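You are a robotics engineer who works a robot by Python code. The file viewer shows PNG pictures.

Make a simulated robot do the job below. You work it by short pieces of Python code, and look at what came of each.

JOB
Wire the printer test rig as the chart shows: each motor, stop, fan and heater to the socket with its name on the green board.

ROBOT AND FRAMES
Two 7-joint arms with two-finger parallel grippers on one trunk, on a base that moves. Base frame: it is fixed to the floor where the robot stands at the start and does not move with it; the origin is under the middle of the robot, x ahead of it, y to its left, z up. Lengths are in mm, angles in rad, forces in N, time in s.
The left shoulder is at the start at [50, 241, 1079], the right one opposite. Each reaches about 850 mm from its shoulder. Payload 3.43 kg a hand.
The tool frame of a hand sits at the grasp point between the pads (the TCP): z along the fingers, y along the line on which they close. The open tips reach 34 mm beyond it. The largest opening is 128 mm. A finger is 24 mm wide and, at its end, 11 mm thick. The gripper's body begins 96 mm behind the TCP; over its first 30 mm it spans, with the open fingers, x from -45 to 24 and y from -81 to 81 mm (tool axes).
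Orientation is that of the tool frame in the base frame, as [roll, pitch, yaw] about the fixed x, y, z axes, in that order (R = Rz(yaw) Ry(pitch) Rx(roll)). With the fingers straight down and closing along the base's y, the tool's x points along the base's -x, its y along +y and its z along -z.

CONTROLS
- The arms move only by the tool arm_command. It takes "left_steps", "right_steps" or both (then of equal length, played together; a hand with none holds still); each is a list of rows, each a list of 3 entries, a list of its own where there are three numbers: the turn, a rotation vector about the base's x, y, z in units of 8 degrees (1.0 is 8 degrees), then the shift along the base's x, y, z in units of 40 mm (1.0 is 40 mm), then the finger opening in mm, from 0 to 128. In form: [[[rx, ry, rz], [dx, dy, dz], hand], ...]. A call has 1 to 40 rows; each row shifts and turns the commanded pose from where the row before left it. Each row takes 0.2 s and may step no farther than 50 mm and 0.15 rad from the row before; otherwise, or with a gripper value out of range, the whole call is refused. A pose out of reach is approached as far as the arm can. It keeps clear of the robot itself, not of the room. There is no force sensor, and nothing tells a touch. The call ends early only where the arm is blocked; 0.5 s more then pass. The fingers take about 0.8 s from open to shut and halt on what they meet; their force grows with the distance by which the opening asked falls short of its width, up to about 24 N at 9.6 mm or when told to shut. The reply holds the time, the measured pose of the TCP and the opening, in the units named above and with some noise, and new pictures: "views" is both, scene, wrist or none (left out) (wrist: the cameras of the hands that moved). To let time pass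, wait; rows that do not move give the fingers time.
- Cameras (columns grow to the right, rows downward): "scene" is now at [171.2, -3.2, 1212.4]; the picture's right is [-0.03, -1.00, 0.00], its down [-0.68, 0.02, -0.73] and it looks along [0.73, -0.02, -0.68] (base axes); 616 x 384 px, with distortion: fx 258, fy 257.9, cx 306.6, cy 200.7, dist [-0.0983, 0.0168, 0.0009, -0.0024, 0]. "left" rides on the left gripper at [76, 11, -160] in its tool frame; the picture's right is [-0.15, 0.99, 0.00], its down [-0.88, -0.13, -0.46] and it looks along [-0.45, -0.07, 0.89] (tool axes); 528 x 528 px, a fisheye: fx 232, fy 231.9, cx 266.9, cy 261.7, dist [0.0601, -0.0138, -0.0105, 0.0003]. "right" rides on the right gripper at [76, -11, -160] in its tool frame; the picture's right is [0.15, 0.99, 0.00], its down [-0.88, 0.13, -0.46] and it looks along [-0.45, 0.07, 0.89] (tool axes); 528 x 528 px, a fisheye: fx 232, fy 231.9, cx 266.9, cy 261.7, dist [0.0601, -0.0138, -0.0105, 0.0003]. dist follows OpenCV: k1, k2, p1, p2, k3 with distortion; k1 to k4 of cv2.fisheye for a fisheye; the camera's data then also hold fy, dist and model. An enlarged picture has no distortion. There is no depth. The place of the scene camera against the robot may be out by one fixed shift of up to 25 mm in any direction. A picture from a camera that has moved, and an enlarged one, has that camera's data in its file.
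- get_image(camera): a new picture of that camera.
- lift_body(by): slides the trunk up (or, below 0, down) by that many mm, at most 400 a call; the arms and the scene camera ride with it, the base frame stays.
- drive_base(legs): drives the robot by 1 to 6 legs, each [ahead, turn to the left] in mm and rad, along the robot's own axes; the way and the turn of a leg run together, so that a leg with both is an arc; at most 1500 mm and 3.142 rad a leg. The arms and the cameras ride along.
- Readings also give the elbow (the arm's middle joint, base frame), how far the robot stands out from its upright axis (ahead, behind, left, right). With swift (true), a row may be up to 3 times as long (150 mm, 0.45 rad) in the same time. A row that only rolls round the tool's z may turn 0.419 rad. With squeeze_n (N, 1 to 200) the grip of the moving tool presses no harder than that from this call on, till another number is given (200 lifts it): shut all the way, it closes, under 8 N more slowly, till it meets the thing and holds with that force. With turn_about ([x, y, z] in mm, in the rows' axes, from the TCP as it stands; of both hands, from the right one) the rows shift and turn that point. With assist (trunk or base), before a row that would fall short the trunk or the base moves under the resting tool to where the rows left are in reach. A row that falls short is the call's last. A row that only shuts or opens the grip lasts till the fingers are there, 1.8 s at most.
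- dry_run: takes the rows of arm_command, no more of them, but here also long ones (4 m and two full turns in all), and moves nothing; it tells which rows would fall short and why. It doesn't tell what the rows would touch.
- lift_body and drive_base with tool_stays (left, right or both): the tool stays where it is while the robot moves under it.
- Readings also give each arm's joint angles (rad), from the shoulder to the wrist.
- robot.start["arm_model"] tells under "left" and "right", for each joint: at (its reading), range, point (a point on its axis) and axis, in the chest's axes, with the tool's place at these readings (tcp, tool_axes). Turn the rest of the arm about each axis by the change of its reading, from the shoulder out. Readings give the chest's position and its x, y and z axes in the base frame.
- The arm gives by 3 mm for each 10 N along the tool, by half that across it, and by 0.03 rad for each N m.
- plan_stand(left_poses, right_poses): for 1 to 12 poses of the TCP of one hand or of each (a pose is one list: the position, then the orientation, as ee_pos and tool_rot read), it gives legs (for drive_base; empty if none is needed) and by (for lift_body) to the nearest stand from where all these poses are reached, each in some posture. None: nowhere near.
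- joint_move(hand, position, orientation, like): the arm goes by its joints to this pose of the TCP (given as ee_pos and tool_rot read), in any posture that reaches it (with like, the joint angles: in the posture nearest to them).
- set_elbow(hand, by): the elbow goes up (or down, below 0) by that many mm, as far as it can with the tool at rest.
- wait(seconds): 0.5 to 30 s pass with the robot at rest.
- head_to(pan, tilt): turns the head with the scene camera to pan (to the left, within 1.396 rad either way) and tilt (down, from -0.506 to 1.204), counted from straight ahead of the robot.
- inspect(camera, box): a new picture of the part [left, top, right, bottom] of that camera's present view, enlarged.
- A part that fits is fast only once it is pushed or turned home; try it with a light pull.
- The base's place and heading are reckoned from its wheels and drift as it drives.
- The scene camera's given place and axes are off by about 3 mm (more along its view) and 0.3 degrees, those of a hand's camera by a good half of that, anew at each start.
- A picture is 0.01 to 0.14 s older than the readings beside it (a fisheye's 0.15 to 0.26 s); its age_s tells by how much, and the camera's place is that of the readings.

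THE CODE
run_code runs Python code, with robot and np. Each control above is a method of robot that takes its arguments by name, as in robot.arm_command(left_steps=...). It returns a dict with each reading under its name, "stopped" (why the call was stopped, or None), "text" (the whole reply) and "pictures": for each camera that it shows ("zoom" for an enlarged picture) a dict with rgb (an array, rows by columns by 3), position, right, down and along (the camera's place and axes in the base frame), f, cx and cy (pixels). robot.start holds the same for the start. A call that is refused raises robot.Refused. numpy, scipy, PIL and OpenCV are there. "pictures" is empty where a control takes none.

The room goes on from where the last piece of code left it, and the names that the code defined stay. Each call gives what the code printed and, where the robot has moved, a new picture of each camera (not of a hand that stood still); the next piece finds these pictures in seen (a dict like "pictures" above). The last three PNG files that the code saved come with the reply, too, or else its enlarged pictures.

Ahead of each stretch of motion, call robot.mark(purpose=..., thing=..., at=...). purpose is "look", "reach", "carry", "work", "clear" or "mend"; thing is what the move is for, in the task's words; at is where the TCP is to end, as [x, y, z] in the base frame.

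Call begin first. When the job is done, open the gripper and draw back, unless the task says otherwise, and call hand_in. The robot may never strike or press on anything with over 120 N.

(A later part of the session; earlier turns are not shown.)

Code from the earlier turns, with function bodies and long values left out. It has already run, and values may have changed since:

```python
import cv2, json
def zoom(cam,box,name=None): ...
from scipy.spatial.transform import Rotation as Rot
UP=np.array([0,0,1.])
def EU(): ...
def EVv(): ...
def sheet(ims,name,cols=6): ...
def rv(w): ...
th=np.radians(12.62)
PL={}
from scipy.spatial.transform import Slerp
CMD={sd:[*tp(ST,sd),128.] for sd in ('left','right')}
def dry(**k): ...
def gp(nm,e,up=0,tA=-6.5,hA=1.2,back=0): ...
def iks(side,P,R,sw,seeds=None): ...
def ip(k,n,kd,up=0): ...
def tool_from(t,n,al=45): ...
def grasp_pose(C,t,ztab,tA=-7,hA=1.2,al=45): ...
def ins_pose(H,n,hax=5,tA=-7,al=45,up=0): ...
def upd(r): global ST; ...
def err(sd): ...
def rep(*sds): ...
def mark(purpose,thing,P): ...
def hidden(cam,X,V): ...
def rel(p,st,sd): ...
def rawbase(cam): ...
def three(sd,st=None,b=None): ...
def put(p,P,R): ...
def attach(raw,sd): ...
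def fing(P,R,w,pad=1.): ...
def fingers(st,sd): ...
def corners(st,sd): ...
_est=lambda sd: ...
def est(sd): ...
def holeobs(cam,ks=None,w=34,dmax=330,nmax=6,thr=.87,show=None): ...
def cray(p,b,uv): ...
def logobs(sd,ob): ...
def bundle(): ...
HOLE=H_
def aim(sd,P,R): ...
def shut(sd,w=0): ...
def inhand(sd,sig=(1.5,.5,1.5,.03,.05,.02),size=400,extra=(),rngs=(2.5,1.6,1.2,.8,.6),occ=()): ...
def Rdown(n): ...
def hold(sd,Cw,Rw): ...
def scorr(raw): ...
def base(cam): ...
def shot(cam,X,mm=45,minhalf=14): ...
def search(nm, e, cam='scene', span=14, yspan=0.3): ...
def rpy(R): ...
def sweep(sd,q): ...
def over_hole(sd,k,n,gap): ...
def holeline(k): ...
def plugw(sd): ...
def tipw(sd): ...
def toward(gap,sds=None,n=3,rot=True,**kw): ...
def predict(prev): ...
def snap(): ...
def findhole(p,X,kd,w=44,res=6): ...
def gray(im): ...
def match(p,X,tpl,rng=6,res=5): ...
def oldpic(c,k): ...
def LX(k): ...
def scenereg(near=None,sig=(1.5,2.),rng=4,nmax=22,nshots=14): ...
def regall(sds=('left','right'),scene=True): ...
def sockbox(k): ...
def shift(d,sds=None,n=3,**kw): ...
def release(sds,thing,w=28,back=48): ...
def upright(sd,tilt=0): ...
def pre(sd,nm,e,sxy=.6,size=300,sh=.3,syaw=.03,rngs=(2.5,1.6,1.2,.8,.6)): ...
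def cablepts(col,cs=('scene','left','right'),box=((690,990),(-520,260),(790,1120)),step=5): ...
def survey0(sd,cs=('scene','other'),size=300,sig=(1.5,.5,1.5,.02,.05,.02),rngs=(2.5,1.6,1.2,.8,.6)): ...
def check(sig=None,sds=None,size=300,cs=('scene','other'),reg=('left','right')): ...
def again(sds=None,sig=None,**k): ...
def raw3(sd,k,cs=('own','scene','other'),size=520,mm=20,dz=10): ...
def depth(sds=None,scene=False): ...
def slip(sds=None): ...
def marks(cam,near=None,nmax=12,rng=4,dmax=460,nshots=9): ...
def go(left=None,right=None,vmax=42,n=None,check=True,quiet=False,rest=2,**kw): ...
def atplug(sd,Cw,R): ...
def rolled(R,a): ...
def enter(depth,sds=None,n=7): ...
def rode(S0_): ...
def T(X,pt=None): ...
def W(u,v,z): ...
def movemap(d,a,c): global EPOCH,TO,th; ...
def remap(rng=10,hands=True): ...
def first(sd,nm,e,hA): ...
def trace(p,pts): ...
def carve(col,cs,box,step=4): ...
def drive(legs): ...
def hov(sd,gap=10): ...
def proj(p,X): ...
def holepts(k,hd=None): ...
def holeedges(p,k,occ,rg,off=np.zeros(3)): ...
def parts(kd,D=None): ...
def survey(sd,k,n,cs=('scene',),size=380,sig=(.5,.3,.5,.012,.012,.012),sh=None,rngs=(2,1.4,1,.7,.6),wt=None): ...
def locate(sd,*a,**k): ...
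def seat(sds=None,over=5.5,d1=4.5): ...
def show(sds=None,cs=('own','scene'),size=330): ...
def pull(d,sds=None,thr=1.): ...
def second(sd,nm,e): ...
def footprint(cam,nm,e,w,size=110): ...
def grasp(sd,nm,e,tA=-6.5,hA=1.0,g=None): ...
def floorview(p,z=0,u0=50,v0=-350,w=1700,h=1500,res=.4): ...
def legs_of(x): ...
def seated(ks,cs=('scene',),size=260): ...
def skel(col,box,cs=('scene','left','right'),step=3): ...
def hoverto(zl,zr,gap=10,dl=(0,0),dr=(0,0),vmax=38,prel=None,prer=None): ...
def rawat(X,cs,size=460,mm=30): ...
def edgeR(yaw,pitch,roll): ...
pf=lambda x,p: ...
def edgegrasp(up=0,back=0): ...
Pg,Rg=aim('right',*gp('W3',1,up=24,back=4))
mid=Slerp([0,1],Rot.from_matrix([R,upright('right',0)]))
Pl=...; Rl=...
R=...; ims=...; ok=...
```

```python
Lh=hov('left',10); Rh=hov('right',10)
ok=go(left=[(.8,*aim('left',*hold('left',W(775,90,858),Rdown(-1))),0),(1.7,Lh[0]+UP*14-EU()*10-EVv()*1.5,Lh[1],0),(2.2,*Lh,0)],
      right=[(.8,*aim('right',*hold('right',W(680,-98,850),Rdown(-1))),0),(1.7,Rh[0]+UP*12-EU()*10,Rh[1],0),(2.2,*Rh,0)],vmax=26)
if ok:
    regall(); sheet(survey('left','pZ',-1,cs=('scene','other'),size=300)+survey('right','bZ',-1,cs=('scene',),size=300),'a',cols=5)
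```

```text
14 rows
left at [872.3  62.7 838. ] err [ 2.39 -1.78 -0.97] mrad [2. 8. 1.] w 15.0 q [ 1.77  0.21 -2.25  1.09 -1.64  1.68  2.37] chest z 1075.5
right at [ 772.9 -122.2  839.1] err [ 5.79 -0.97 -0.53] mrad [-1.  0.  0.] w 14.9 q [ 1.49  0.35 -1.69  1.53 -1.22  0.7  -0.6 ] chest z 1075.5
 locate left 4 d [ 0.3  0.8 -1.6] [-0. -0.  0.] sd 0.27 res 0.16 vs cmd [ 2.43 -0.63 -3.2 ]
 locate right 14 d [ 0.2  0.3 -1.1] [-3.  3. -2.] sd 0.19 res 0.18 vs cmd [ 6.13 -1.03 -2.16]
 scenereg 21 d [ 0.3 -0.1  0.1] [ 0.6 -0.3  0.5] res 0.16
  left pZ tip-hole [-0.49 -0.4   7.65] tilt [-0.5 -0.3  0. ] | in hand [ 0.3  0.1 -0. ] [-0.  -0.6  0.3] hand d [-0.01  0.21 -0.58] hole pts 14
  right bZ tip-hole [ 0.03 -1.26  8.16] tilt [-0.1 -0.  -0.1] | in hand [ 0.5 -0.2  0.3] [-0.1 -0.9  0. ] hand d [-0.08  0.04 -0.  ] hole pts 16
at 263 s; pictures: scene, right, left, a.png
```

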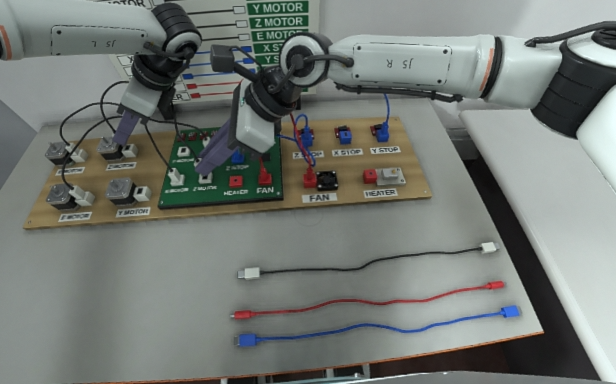

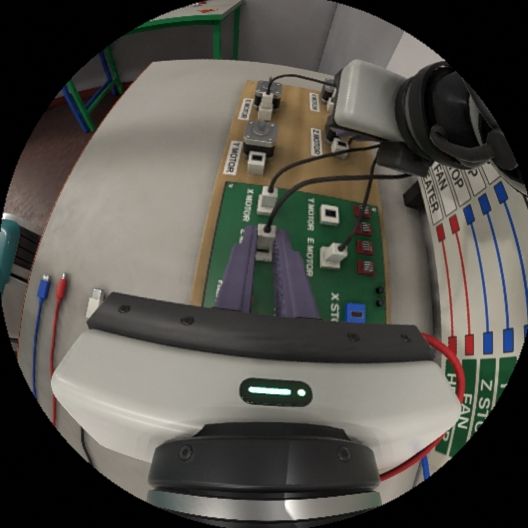

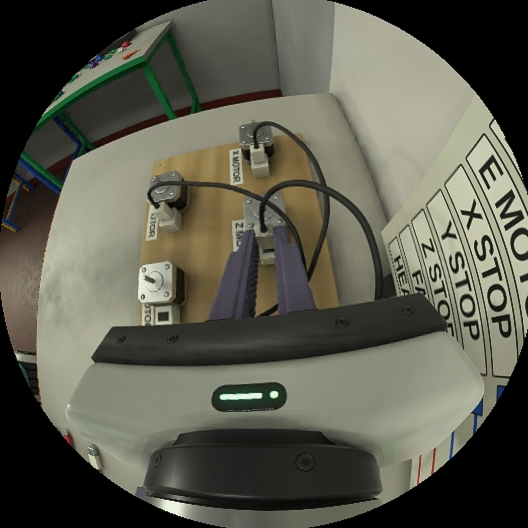

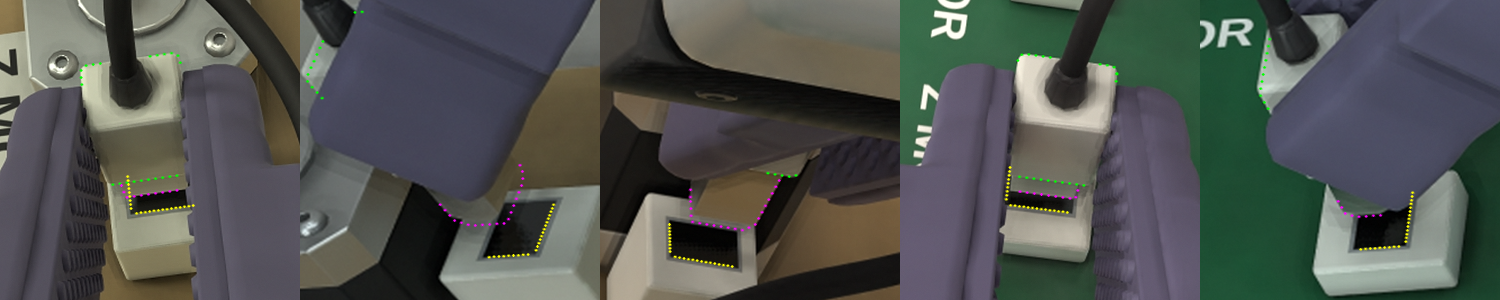

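```python
mark('work','Z motor lead, plugs into the Z MOTOR sockets',over_hole('left','pZ',-1,-12)[0])
seat(); show(cs=('own','scene','other'),size=280)
```

```text
locate left 6 d [ 0.5  0.3 -0.6] [ 0. -1. -0.] sd 0.21 res 0.18 vs cmd [ 2.49 -0.99 -1.29]
   left pZ tip-hole [ 0.37 -0.39 -1.9 ] w 15.0
 locate right 13 d [ 0.7  0.2 -0.2] [-3.  3.  1.] sd 0.18 res 0.19 vs cmd [ 6.41 -0.77  0.31]
   right bZ tip-hole [ 0.47  0.27 -1.99] w 14.9
 locate left 6 d [ 0.7  0.4 -0.3] [ 0. -1. -1.] sd 0.2 res 0.15 vs cmd [ 2.42 -1.44  2.26]
   left pZ tip-hole [  0.29  -0.31 -10.94] w 15.0
 locate right 12 d [ 1.   0.9 -0.4] [-2.  2.  0.] sd 0.18 res 0.17 vs cmd [ 6.3  -1.17  3.09]
   right bZ tip-hole [  0.35   0.2  -11.91] w 14.9
 scenereg 21 d [ 0.2 -0.2 -0.1] [ 0.7 -0.5  0.6] res 0.21
   left rear-face fit [ 0.38 -0.06 -0.14] sd [0.23 0.13 0.16] depth 11.32
   right rear-face fit [ 0.1  -0.03 -0.15] sd [0.43 0.14 0.19] depth 12.01
at 267 s; pictures: scene, right, left, a.png
```

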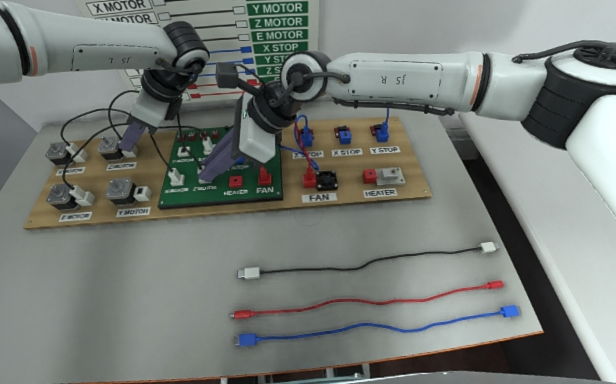

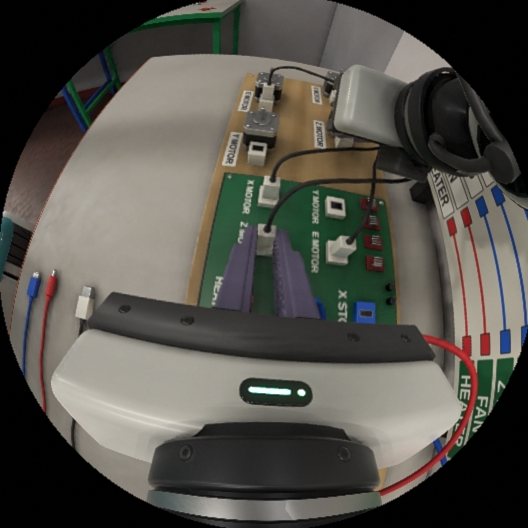

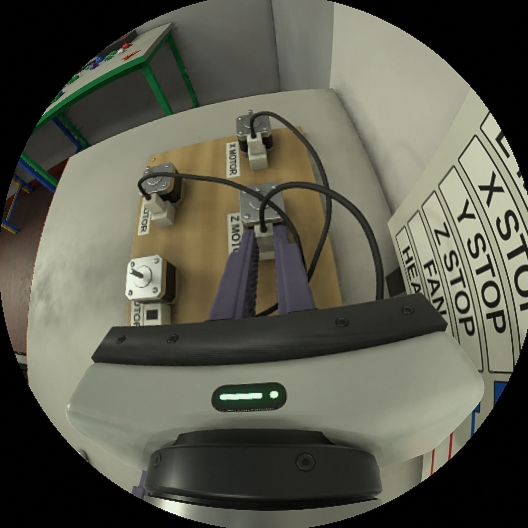

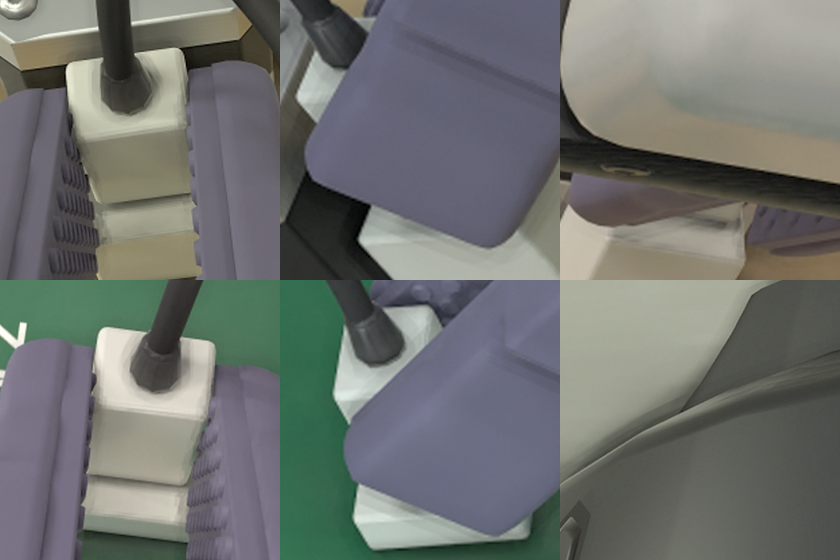

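```python
shift(dict(left=-UP*2.5),n=2,quiet=True); depth(['left']); scenereg(HOLE['pZ']); locate('right',near=est('right')[0]); slip(['left'])
sheet(raw3('left','pZ',size=380,mm=12,dz=2),'a')
```

```text
locate left 6 d [ 0.6  0.9 -0. ] [ 1. -1. -1.] sd 0.21 res 0.16 vs cmd [ 2.65 -1.55  3.86]
   left pZ tip-hole [  0.33  -0.28 -11.74] w 15.0
 scenereg 21 d [ 0.3 -0.2 -0. ] [ 0.6 -0.4  0.5] res 0.22
 locate right 12 d [ 1.   1.  -0.4] [-3.  0.  0.] sd 0.19 res 0.16 vs cmd [ 6.24 -1.12  3.13]
   left rear-face fit [ 0.15 -0.04 -0.03] sd [0.23 0.12 0.15] depth 11.9
at 268 s; pictures: scene, a.png
```

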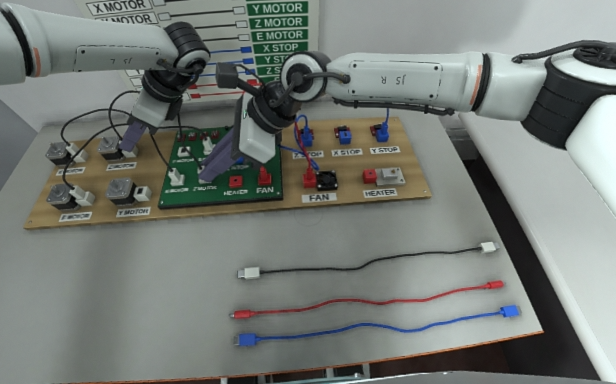

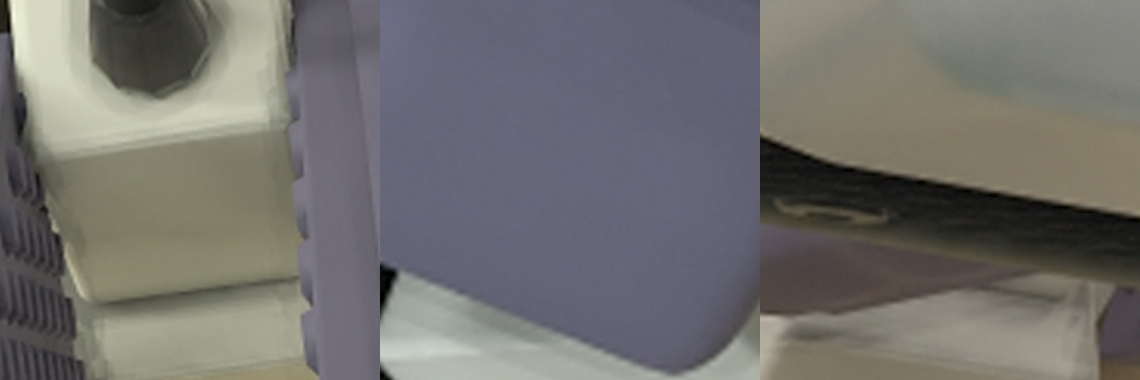

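```python
import inspect as _i
mark('work','Z motor lead',CMD['left'][0])
print(pull(dict(left=9.3,right=7.1)))
```

```text
 locate left 6 d [ 0.6  0.4 -0.9] [ 1. -1. -0.] sd 0.21 res 0.16 vs cmd [ 2.96 -0.81 -4.89]
   left pZ tip-hole [  0.38  -0.34 -11.69] w 15.0
 locate right 12 d [ 0.2  0.7 -1. ] [-0.  2. -0.] sd 0.17 res 0.13 vs cmd [ 6.28 -0.43 -3.55]
   right bZ tip-hole [  0.28   0.2  -11.89] w 14.9
moved {'left': 0.05, 'right': 0.0}
True
at 269 s; pictures: scene, 2167_zoom.png, 2168_zoom.png, 2169_zoom.png
```

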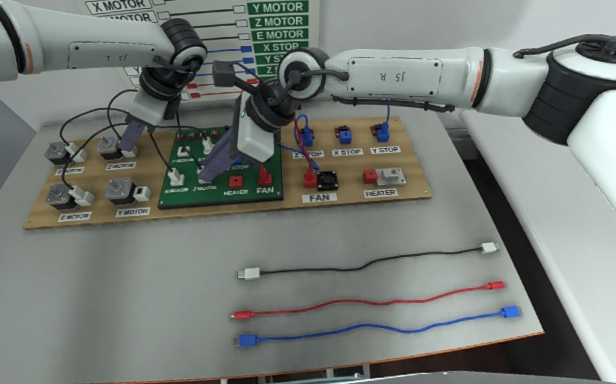

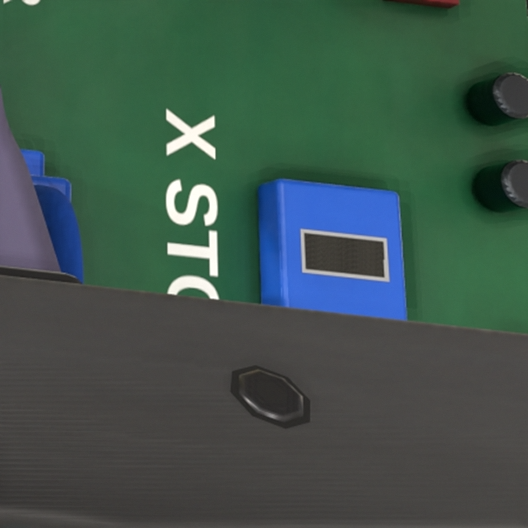

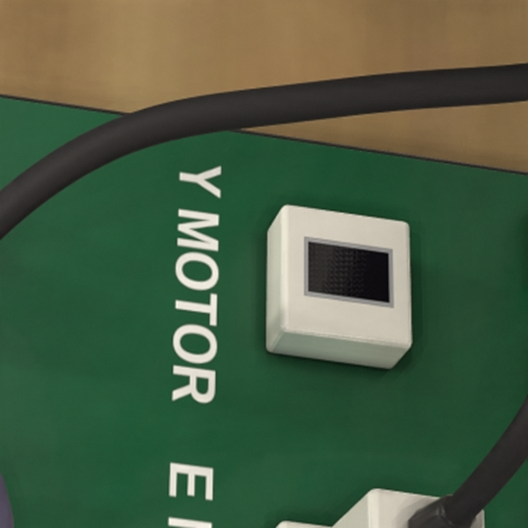

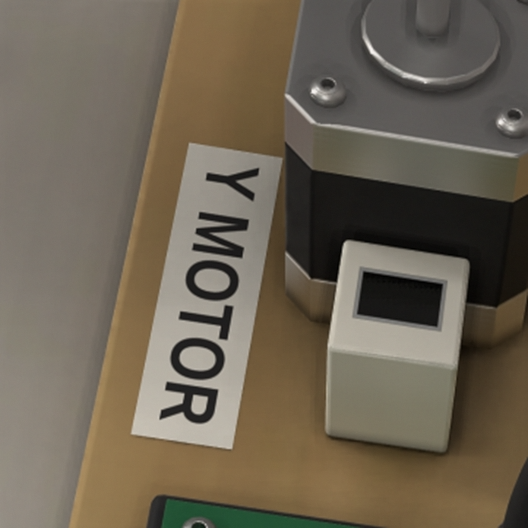

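```python
rep()
from PIL import Image
a=robot.get_image(camera='left')['pictures']['left']['rgb']; b=robot.get_image(camera='right')['pictures']['right']['rgb']
sheet([a,b],'a')
p=zoom('scene',[20,20,340,230]); Image.fromarray(p['rgb']).save('b.png')
```

```text
left at [872.2  63.7 815.8] err [ 1.62 -0.74 -4.67] mrad [ 1. 10.  2.] w 15.0 q [ 1.72  0.19 -2.26  1.05 -1.65  1.66  2.37] chest z 1075.1
right at [ 773.2 -120.4  819.5] err [ 6.05 -0.37 -1.62] mrad [-11.   2.  -8.] w 14.9 q [ 1.46  0.33 -1.71  1.51 -1.24  0.68 -0.61] chest z 1075.1
at 269 s; pictures: a.png, b.png
```

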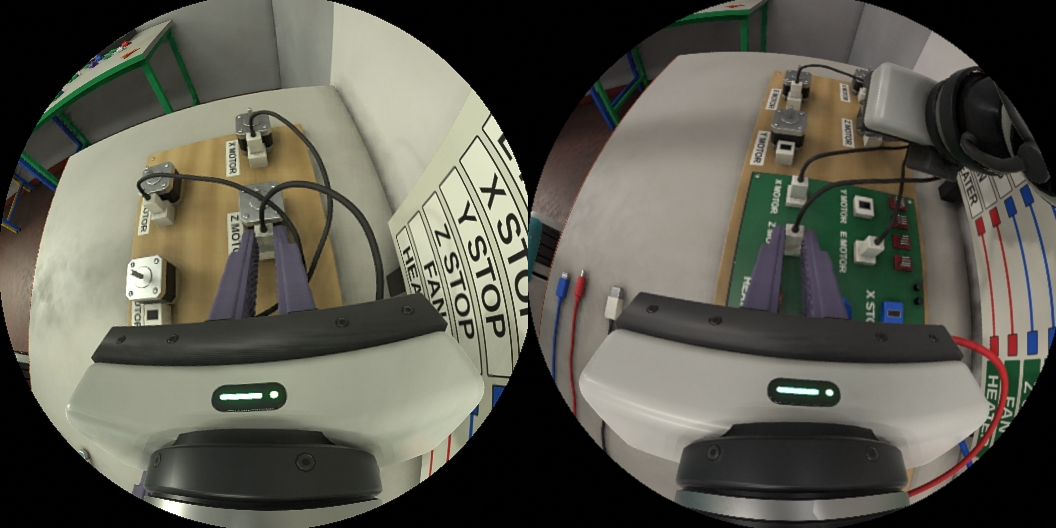

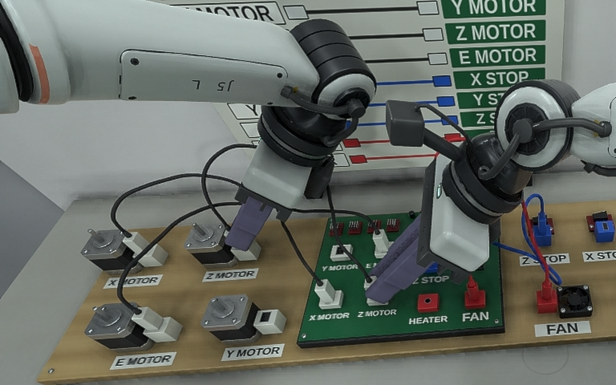

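```python
print(release(['left','right'],'Z motor lead',back=48)); rep()
a=robot.get_image(camera='left')['pictures']['left']['rgb']; b=robot.get_image(camera='right')['pictures']['right']['rgb']
sheet([a,b],'a')
p=zoom('scene',[20,10,380,240]); Image.fromarray(p['rgb']).save('b.png')
```

```text
True
left at [872.5  29.  854.5] err [ 1.95 -1.22  0.4 ] mrad [-1.  2.  2.] w 27.8 q [ 1.77  0.13 -2.22  1.03 -1.61  1.74  2.37] chest z 1075.7
right at [ 772.4 -154.8  855.2] err [ 5.21 -0.16  0.81] mrad [-4.  1. -7.] w 28.0 q [ 1.51  0.45 -1.66  1.6  -1.2   0.74 -0.62] chest z 1075.7
at 271 s; pictures: scene, right, left, a.png, b.png
```

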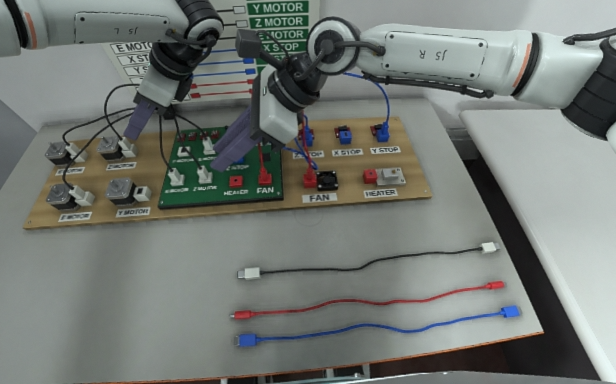

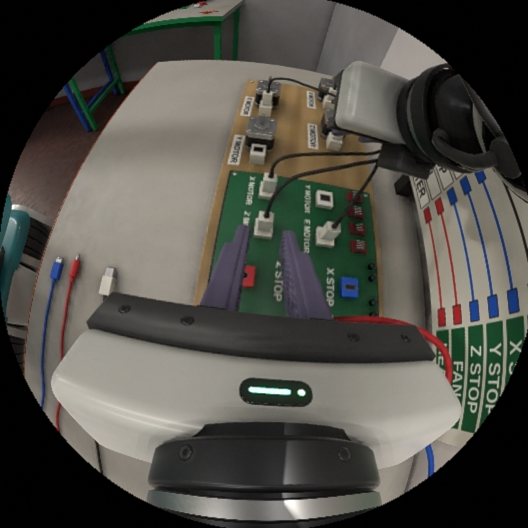

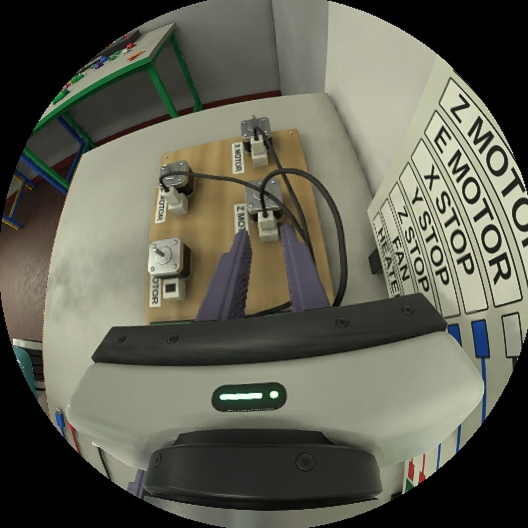

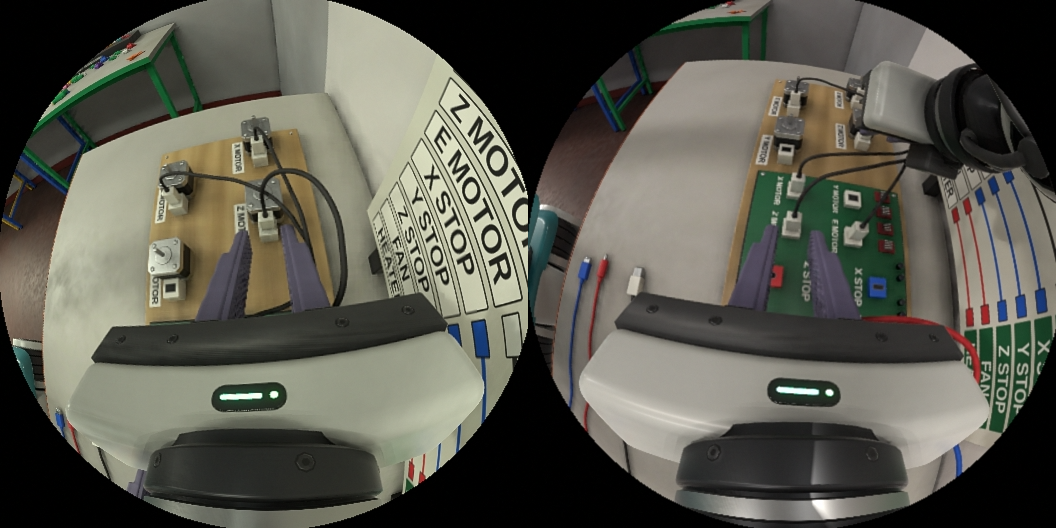

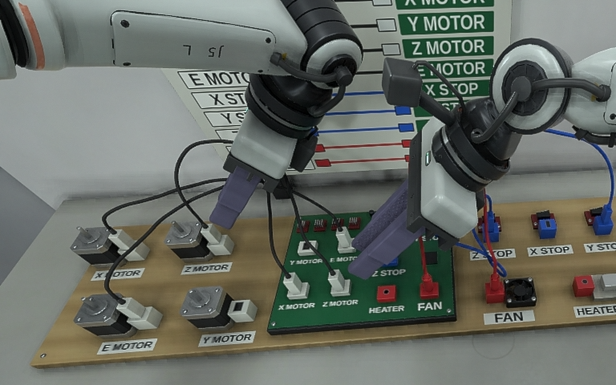

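```python
RL=CMD['left'][1]; RR=CMD['right'][1]
print('cam side during unroll',[T(rolled(RL,a)[:,0]).round(2) for a in (0,-1,-2.05,-3.14)])
mark('clear','Z motor lead',W(715,20,880))
ok=go(left=[(1,W(790,27,860),RL,28),(1.9,W(715,20,880),RL,28)],right=[(1,W(700,-165,862),RR,28),(1.9,W(660,-235,895),RR,28)],vmax=34)
a=robot.get_image(camera='left')['pictures']['left']['rgb']; b=robot.get_image(camera='right')['pictures']['right']['rgb']
p=zoom('scene',[20,10,380,240]); Image.fromarray(p['rgb']).save('b.png')
```

```text
cam side during unroll [array([-0.  ,  0.7 ,  0.71]), array([0.84, 0.38, 0.39]), array([ 0.89, -0.32, -0.33]), array([ 0.  , -0.7 , -0.71])]
10 rows
left at [717.2  19.7 879.8] err [ 2.17 -0.35 -0.2 ] mrad [-1.  0.  1.] w 28.1 q [ 1.97  0.36 -2.15  1.83 -1.49  1.85  2.88] chest z 1077.2
right at [ 665.6 -234.1  895.9] err [5.56 0.87 0.9 ] mrad [-4.  3. -6.] w 28.0 q [ 1.66  0.83 -1.74  2.15 -1.29  0.69 -0.4 ] chest z 1077.2
at 273 s; pictures: scene, right, left, b.png
```

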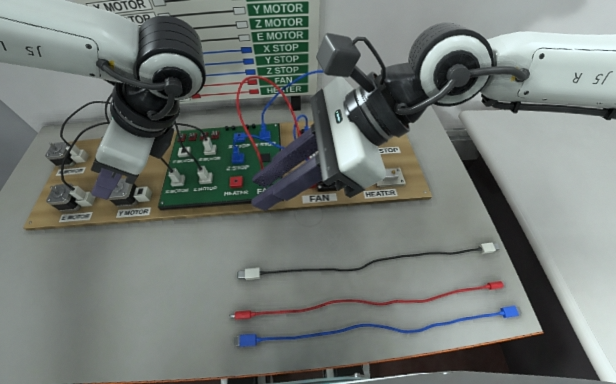

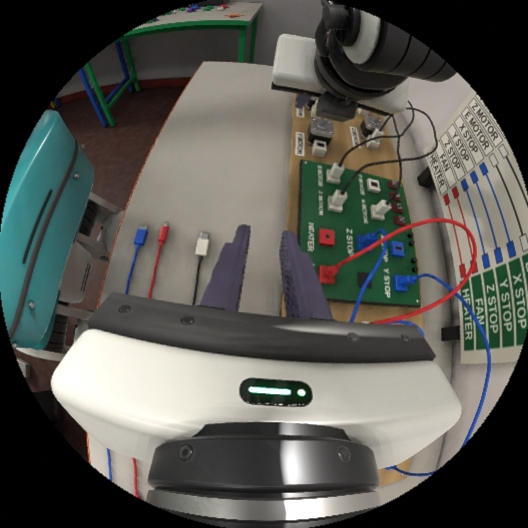

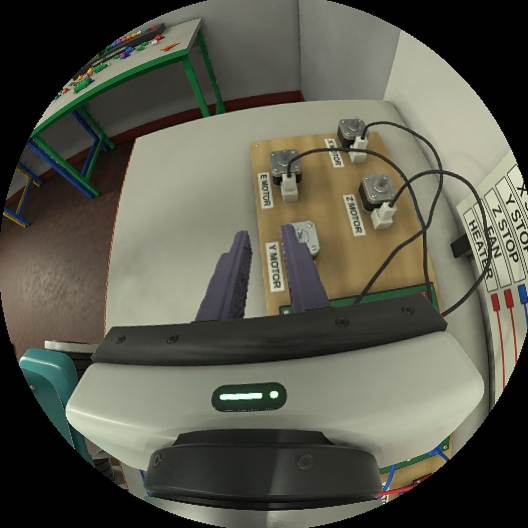

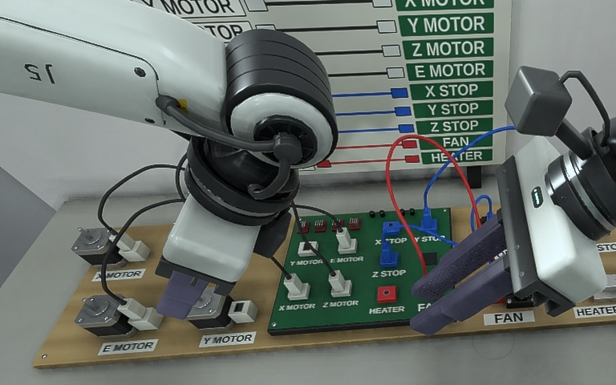

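```python
regall()
ims=[search('W4',e,'scene',span=6,yspan=.15) for e in (0,1)]
for e in (0,1): print(T(PL['W4',e][0],True).round(1) if False else T(PL['W4',e][0]).round(1),np.degrees(PL['W4',e][1]-th).round(1))
ims+=seated(['pZ','bZ','bX','bE','pX','pE'],size=300)
sheet(ims,'a',cols=4)
K=skel('K',((740,990),(-120,260),(815,1000)))
print(K[np.argsort(K[:,1])].round(0))
```

```text
locate left 7 d [ 0.4 -0.1 -0.7] [ 0. -0. -1.] sd 0.3 res 0.12 vs cmd [ 2.7  -0.07 -1.19]
 locate right 12 d [ 0.8 -0.1 -0.4] [-1.  1. -2.] sd 0.28 res 0.1 vs cmd [ 6.61 -0.43 -1.23]
 scenereg 22 d [0.3 0.6 0.7] [-0.5  0.4 -0.5] res 0.14
W4 0 ['scene'] [ 585.23 -182.72  755.3 ] yaw 90.2 zt 749.35 rms 0.07
W4 1 ['scene'] [ 587.39 -604.35  755.3 ] yaw -89.8 zt 749.35 rms 0.04
[ 585.2 -182.7  755.3] 90.2
[ 587.4 -604.3  755.3] -89.8
pZ gap 0.00 +-3.00 | bZ gap 0.84 +-0.31 | bX gap 0.41 +-0.24 | bE gap 0.73 +-0.24 | pX gap -0.58 +-0.16 | pE gap -0.11 +-0.18 | 
[[ 899. -120.  876.]
 [ 888. -117.  911.]
 [ 860. -117.  914.]
 [ 740. -114.  959.]
 [ 989. -114.  839.]
 [ 771. -111.  955.]
 [ 986. -110.  864.]
 [ 822. -110.  952.]
 [ 974. -109.  849.]
 [ 983. -108.  818.]
 [ 747. -105.  918.]
 [ 875. -104.  901.]
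 [ 857.  -99.  944.]
 [ 906.  -99.  887.]
 [ 752.  -99.  975.]
 [ 806.  -96.  968.]
 [ 941.  -96.  875.]
 [ 968.  -96.  830.]
 [ 976.  -95.  871.]
 [ 892.  -94.  884.]
 [ 842.  -93.  932.]
 [ 982.  -90.  820.]
 [ 746.  -90.  950.]
 [ 866.  -88.  922.]
 [ 966.  -88.  855.]
 [ 984.  -85.  842.]
 [ 935.  -84.  860.]
 [ 892.  -81.  908.]
 [ 872.  -79.  903.]
 [ 917.  -78.  860.]
 [ 881.  -78.  938.]
 [ 902.  -77.  875.]
 [ 838.  -72.  948.]
 [ 908.  -72.  919.]
 [ 887.  -70.  889.]
 [ 955.  -70.  844.]
 [ 983.  -66.  819.]
 [ 862.  -62.  825.]
 [ 832.  -62.  828.]
 [ 807.  -61.  823.]
 [ 875.  -60.  899.]
 [ 966.  -60.  854.]
 [ 820.  -58.  852.]
 [ 858.  -58.  930.]
 [ 847.  -58.  875.]
 [ 970.  -58.  830.]
 [ 888.  -57.  920.]
 [ 935.  -57.  884.]
 [ 906.  -57.  924.]
 [ 765.  -57.  839.]
 [ 921.  -57.  909.]
 [ 784.  -55.  889.]
 [ 939.  -54.  905.]
 [ 899.  -54.  878.]
 [ 803.  -54.  872.]
 [ 824.  -54.  950.]
 [ 793.  -53.  915.]
 [ 928.  -53.  865.]
 [ 981.  -52.  863.]
 [ 884.  -52.  935.]
 [ 766.  -52.  906.]
 [ 779.  -51.  929.]
 [ 827.  -49.  907.]
 [ 752.  -48.  925.]
 [ 740.  -48.  944.]
 [ 984.  -48.  816.]
 [ 949.  -46.  849.]
 [ 844.  -46.  942.]
 [ 871.  -44.  868.]
 [ 776.  -44.  948.]
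 [ 906.  -42.  923.]
 [ 934.  -39.  815.]
 [ 874.  -39.  922.]
 [ 957.  -38.  884.]
 [ 939.  -38.  908.]
 [ 776.  -38.  979.]
 [ 827.  -38.  942.]
 [ 802.  -38.  910.]
 [ 981.  -37.  838.]
 [ 775.  -36.  826.]
 [ 749.  -35.  981.]
 [ 801.  -33.  985.]
 [ 917.  -33.  851.]
 [ 972.  -32.  887.]
 [ 890.  -31.  908.]
 [ 941.  -31.  848.]
 [ 898.  -31.  876.]
 [ 985.  -29.  877.]
 [ 760.  -28.  937.]
 [ 792.  -27.  951.]
 [ 785.  -27.  989.]
 [ 848.  -27.  868.]
 [ 839.  -26.  882.]
 [ 815.  -26.  908.]
 [ 883.  -25.  821.]
 [ 872.  -25.  837.]
 [ 779.  -24.  893.]
 [ 964.  -23.  831.]
 [ 911.  -23.  896.]
 [ 775.  -23.  910.]
 [ 858.  -23.  854.]
 [ 875.  -21.  923.]
 [ 845.  -21.  935.]
 [ 940.  -20.  833.]
 [ 830.  -19.  895.]
 [ 921.  -19.  862.]
 [ 818.  -18.  984.]
 [ 815.  -18.  862.]
 [ 915.  -18.  878.]
 [ 826.  -16.  844.]
 [ 981.  -16.  821.]
 [ 785.  -15.  968.]
 [ 779.  -15.  932.]
 [ 860.  -15.  931.]
 [ 971.  -14.  880.]
 [ 805.  -14.  847.]
 [ 867.  -14.  823.]
 [ 790.  -14.  905.]
 [ 955.  -13.  818.]
 [ 951.  -12.  893.]
 [ 987.  -12.  881.]
 [ 842.   -8.  882.]
 [ 940.   -8.  870.]
 [ 939.   -8.  854.]
 [ 863.   -6.  852.]
 [ 891.   -5.  913.]
 [ 957.   -4.  857.]
 [ 796.   -4.  934.]
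 [ 761.   -3.  977.]
 [ 936.   -2.  935.]
 [ 921.   -2.  886.]
 [ 802.   -2.  898.]
 [ 924.   -2.  857.]
 [ 867.   -1.  924.]
 [ 854.    0.  868.]
 [ 884.    0.  815.]
 [ 809.    1.  880.]
 [ 970.    1.  877.]
 [ 846.    2.  983.]
 [ 907.    2.  900.]
 [ 953.    3.  822.]
 [ 816.    5.  865.]
 [ 985.    5.  865.]
 [ 925.    7.  836.]
 [ 810.    8.  938.]
 [ 932.   10.  879.]
 [ 972.   11.  852.]
 [ 965.   12.  834.]
 [ 938.   12.  923.]
 [ 791.   13.  922.]
 [ 829.   13.  889.]
 [ 919.   14.  892.]
 [ 946.   15.  850.]
 [ 832.   16.  863.]
 [ 894.   18.  912.]
 [ 958.   18.  920.]
 [ 985.   18.  843.]
 [ 983.   19.  818.]
 [ 931.   21.  822.]
 [ 980.   22.  914.]
 [ 798.   22.  953.]
 [ 768.   22.  965.]
 [ 859.   23.  915.]
 [ 984.   24.  862.]
 [ 943.   24.  872.]
 [ 850.   25.  843.]
 [ 821.   30.  926.]
 [ 821.   30.  882.]
 [ 961.   31.  838.]
 [ 912.   31.  900.]
 [ 877.   31.  897.]
 [ 929.   31.  887.]
 [ 979.   33.  825.]
 [ 806.   33.  914.]
 [ 864.   34.  839.]
 [ 952.   36.  821.]
 [ 961.   39.  858.]
 [ 740.   39.  878.]
 [ 985.   44.  888.]
 [ 890.   45.  884.]
 [ 745.   45.  844.]
 [ 984.   46.  865.]
 [ 872.   46.  855.]
 [ 949.   49.  873.]
 [ 921.   52.  894.]
 [ 937.   53.  883.]
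 [ 858.   54.  874.]
 [ 963.   56.  862.]
 [ 780.   57.  948.]
 [ 900.   57.  821.]
 [ 743.   58.  944.]
 [ 976.   59.  850.]
 [ 816.   60.  898.]
 [ 879.   62.  899.]
 [ 868.   63.  861.]
 [ 986.   64.  830.]
 [ 880.   69.  846.]
 [ 982.   75.  848.]
 [ 753.   75.  875.]
 [ 742.   75.  907.]
 [ 889.   77.  835.]
 [ 892.   77.  888.]
 [ 917.   81.  842.]
 [ 908.   83.  882.]
 [ 900.   84.  824.]
 [ 747.   89.  896.]
 [ 758.   93.  862.]
 [ 923.   98.  862.]
 [ 882.   98.  846.]
 [ 908.  102.  879.]
 [ 752.  105.  888.]
 [ 897.  110.  832.]
 [ 745.  113.  864.]
 [ 762.  114.  845.]
 [ 922.  115.  867.]
 [ 757.  116.  876.]
 [ 829.  118.  871.]
 [ 939.  121.  850.]
 [ 943.  122.  831.]
 [ 766.  130.  870.]
 [ 812.  131.  863.]
 [ 951.  132.  818.]
 [ 925.  132.  866.]
 [ 830.  133.  861.]
 [ 754.  134.  851.]
 [ 791.  137.  861.]
 [ 956.  140.  833.]
 [ 745.  140.  821.]
 [ 805.  145.  853.]
 [ 932.  146.  861.]
 [ 821.  148.  851.]
 [ 765.  153.  838.]
 [ 944.  158.  851.]
 [ 887.  160.  872.]
 [ 809.  162.  845.]
 [ 832.  166.  844.]
 [ 767.  168.  817.]
 [ 809.  174.  816.]
 [ 784.  175.  821.]
 [ 889.  180.  859.]
 [ 851.  186.  840.]
 [ 828.  186.  835.]
 [ 890.  194.  848.]
 [ 872.  203.  835.]
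 [ 897.  208.  839.]
 [ 836.  210.  824.]
 [ 888.  220.  825.]
 [ 860.  222.  824.]
 [ 899.  237.  815.]]
at 273 s; pictures: a.png
```

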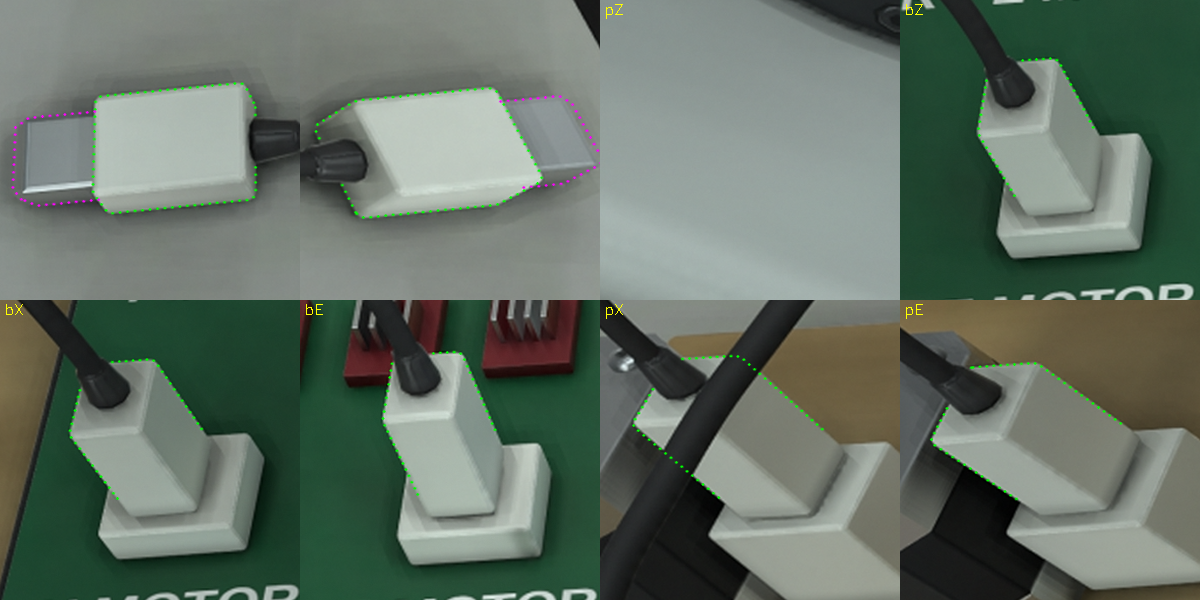

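```python
Pr,Rr=aim('right',*gp('W4',1,up=24,back=4)); Pl,Rl=aim('left',*gp('W4',0,up=24,back=4))
print(T(Pr),T(Pl))
wl=[(.6,W(680,5,895),rolled(RL,-1.0),28),(1.2,W(650,-25,895),rolled(RL,-2.05),26),(2.2,W(625,-110,865),upright('left',22),26)]
wr=[(1.1,W(625,-470,900),upright('right',0),26),(1.9,Pr+UP*26,Rr,26),(2.2,Pr,Rr,26)]
dry(left=wl,right=wr)
# long rows: is the left grasp in reach
def longdry(sd,poses,start=None):
    a=start or CMD[sd]; rows=[]
    for P,R in poses:
        rows.append([(Rot.from_matrix(R@a[1].T).as_rotvec()/np.radians(8)).tolist(),((P-a[0])/40).tolist(),26]); a=(P,R)
    return robot.dry_run(**{sd+'_steps':rows})['text']
print(longdry('left',[w[1:3] for w in wl]+[(Pl+UP*22,Rl),(Pl,Rl),aim('left',*gp('W4',0))]))
print(longdry('right',[w[1:3] for w in wr]+[aim('right',*gp('W4',1))]))
```

```text
[ 580.69 -577.86  808.3 ] [ 582.64 -208.7   808.27]
29 rows: every row is in reach
left hand would fall short: row 4, 5, 6 (row 4: the arm would meet the other arm; short by 70.0 mm and 0.262 rad; the last pose is in reach with the trunk moved by -150.0 mm; with assist the robot looks for a place from which the rows are in reach)
every row is in reach
at 273 s; pictures: scene
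```

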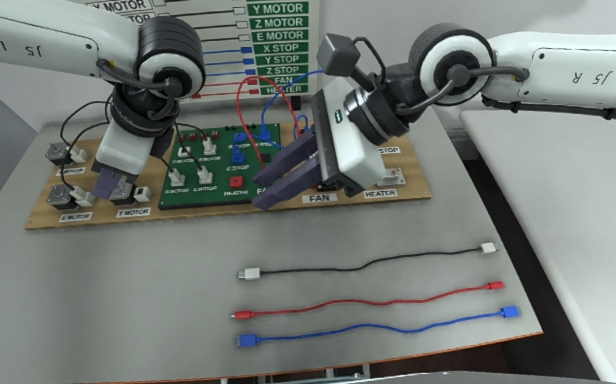

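```python
def longdry2(L,Rr_):
    kw={}
    for sd,poses in(('left',L),('right',Rr_)):
        a=CMD[sd]; rows=[]
        for P,R in poses:
            rows.append([(Rot.from_matrix(R@a[1].T).as_rotvec()/np.radians(8)).tolist(),((P-a[0])/40).tolist(),26]); a=(P,R)
        kw[sd+'_steps']=rows
    return robot.dry_run(**kw)['text']
hr=(W(600,-570,850),RR)
print(longdry2([w[1:3] for w in wl]+[wl[-1][1:3]]+[(Pl+UP*22,Rl),(Pl,Rl),aim('left',*gp('W4',0))],[w[1:3] for w in wr]+[hr]*4))
```

```text
every row is in reach
at 273 s; pictures: scene
```

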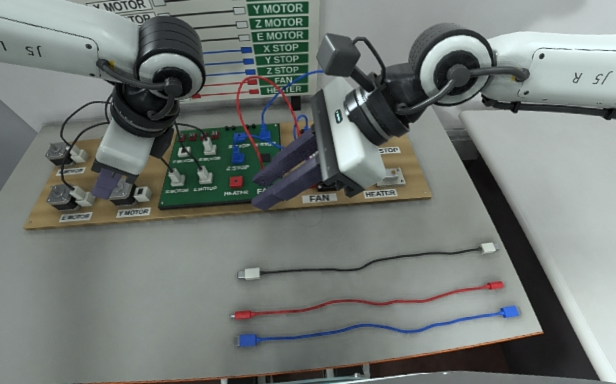

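```python
mark('reach','Y motor lead',gp('W4',1)[0])
ok=go(left=wl,right=wr)
if ok:
    locate('right',sig=1.); ims=[pre('right','W4',1,sh=.5,sxy=.6),footprint('scene','W4',1,26)]
    sheet([cv2.resize(i,(400,400)) for i in ims],'a')
    p=zoom('scene',[20,40,320,230]); Image.fromarray(p['rgb']).save('b.png')
```

```text
31 rows
left at [ 629.1 -111.3  863.4] err [ 4.09 -1.28 -1.6 ] mrad [-4. -9. -2.] w 26.0 q [ 1.9   0.32 -1.87  2.06 -1.35  1.64  0.09] chest z 1078.6
right at [ 586.3 -578.3  807.5] err [ 5.57 -0.45 -0.8 ] mrad [-3. -4.  1.] w 26.1 q [ 1.78  0.76 -2.24  2.37 -1.83  1.88  0.04] chest z 1078.6
 locate right 0 d [0. 0. 0.] [0. 0. 0.] sd 1.0 res None vs cmd [ 5.39 -0.57 -1.49]
 pre W4 1 plug d [0.12 0.28] yaw d 0.1 hand d [-0.09 -0.19  0.07] rms 0.05
at 280 s; pictures: scene, right, left, a.png, b.png
```

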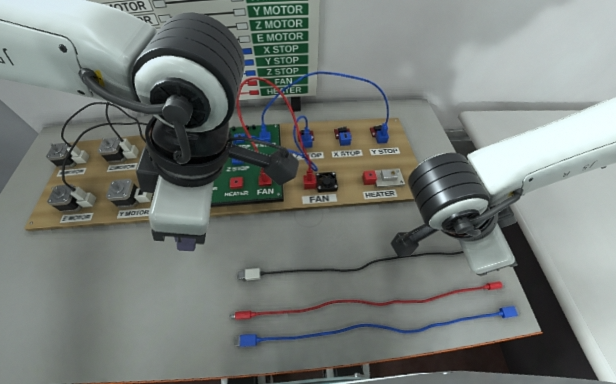

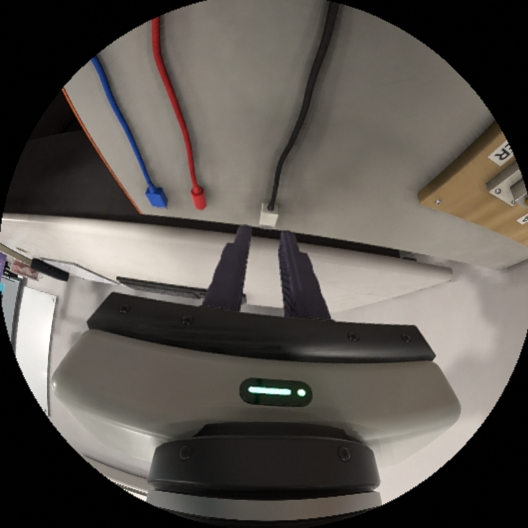

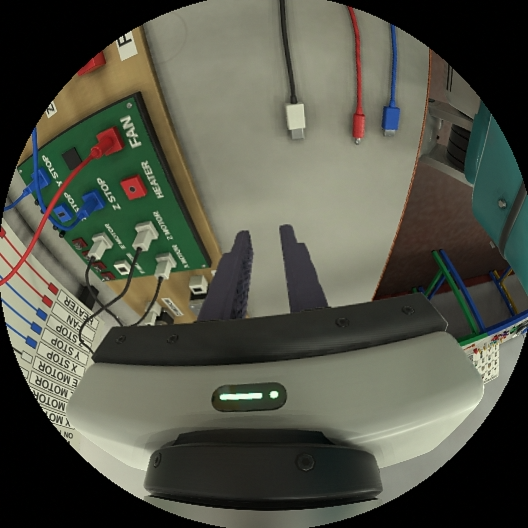

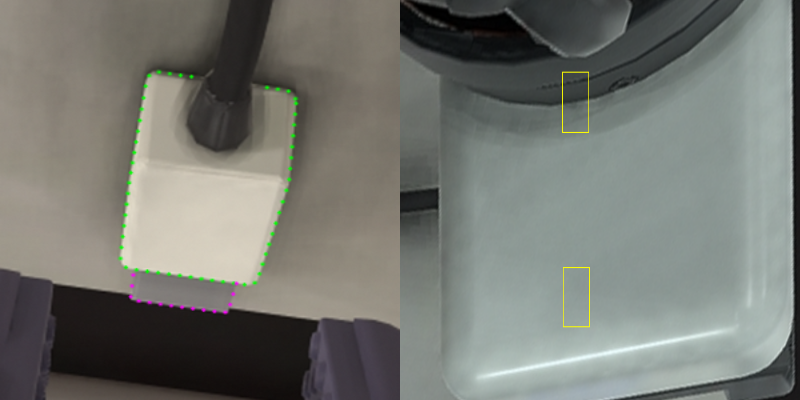

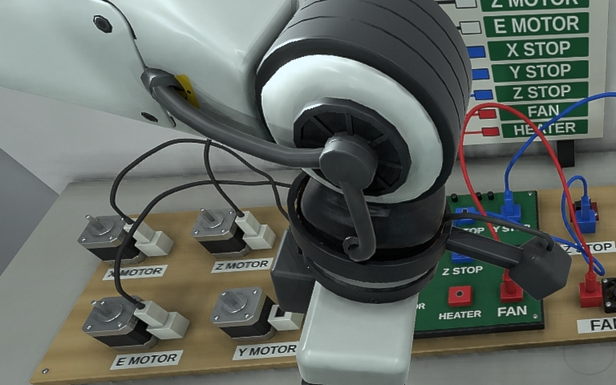

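```python
mark('reach','Y motor lead',gp('W4',1)[0])
ok=grasp('right','W4',1,hA=1.15); print(ok)
ims=inhand('right'); sheet(ims+rawat(plugw('right')[0],['right'],size=400,mm=45),'a')
```

```text
grasp right W4 w 15.1 err [5.7 0.3 0.3]
True
 inhand right step [-0.03 -0.26 -0.38] [-0.2 -0.8 -0.5] total [-0.03 -0.26 -0.38] [-0.2 -0.8 -0.5] sd [1.16 0.16 0.55] [0.9 0.5 0.6] rms 0.07
at 281 s; pictures: scene, right, a.png
```

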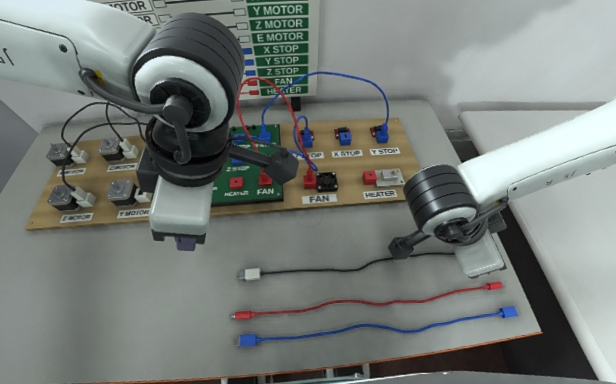

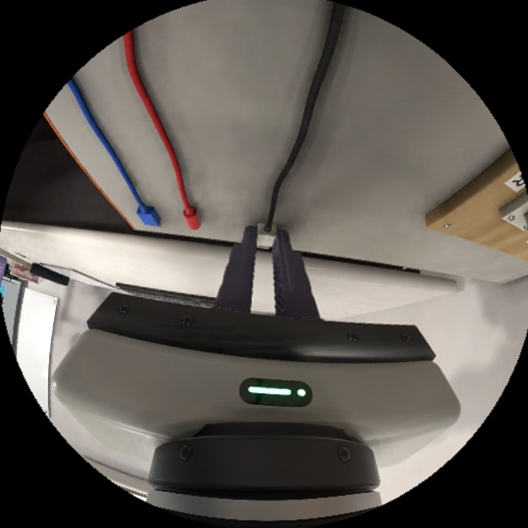

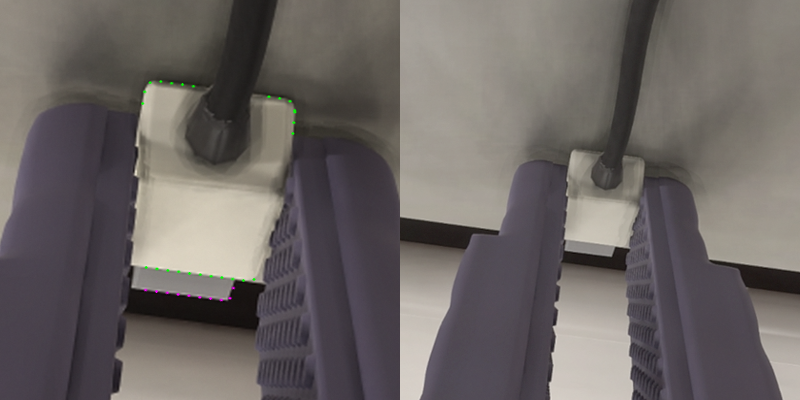

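```python
Cw,Rw=plugw('right'); cu,cv_,_=T(Cw)
Rmid=Slerp([0,1],Rot.from_matrix([Rw,Rdown(-1)]))(.5).as_matrix()
wr=[(.35,CMD['right'][0]+UP*28,CMD['right'][1],0),(1.1,*aim('right',*hold('right',W(cu+8,cv_+40,805),Rmid)),0),(1.8,*aim('right',*hold('right',W(cu+12,cv_+72,815),Rdown(-1))),0)]
Pl,Rl=aim('left',*gp('W4',0,up=30,back=4))
wl=[(.7,CMD['left'][0]+T(np.zeros(3)),CMD['left'][1],26),(1.8,Pl+UP*20,Rl,26),(2.15,Pl,Rl,26)]
mark('reach','Y motor lead',gp('W4',0)[0])
ok=go(left=wl,right=wr)
if ok:
    ims=second('left','W4',0); sheet([cv2.resize(i,(400,400)) for i in ims],'a')
    p=zoom('scene',[20,40,320,230]); Image.fromarray(p['rgb']).save('b.png')
```

```text
22 rows
left at [ 584.5 -210.3  813. ] err [ 2.68 -2.6  -1.94] mrad [-3.  3.  1.] w 26.0 q [ 1.66 -0.31 -1.96  1.54 -1.27  1.92  0.24] chest z 1078.5
right at [ 599.5 -560.5  837.6] err [ 5.69 -0.88  0.09] mrad [-4.  4. -5.] w 15.1 q [ 2.    1.79 -2.19  1.99 -0.93  1.29 -1.51] chest z 1078.5
 locate left 12 d [ 0.2 -0.   0.2] [1. 2. 1.] sd 0.12 res 0.29 vs cmd [ 2.44 -2.07 -2.19]
W4 0 ['left'] [ 585.77 -179.53  755.3 ] yaw 93.7 zt 749.35 rms 0.04
 pre W4 0 plug d [-0.07  0.06] yaw d 0.1 hand d [ 0.  -0.  -0.1] rms 0.05
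at 286 s; pictures: scene, right, left, a.png, b.png
```

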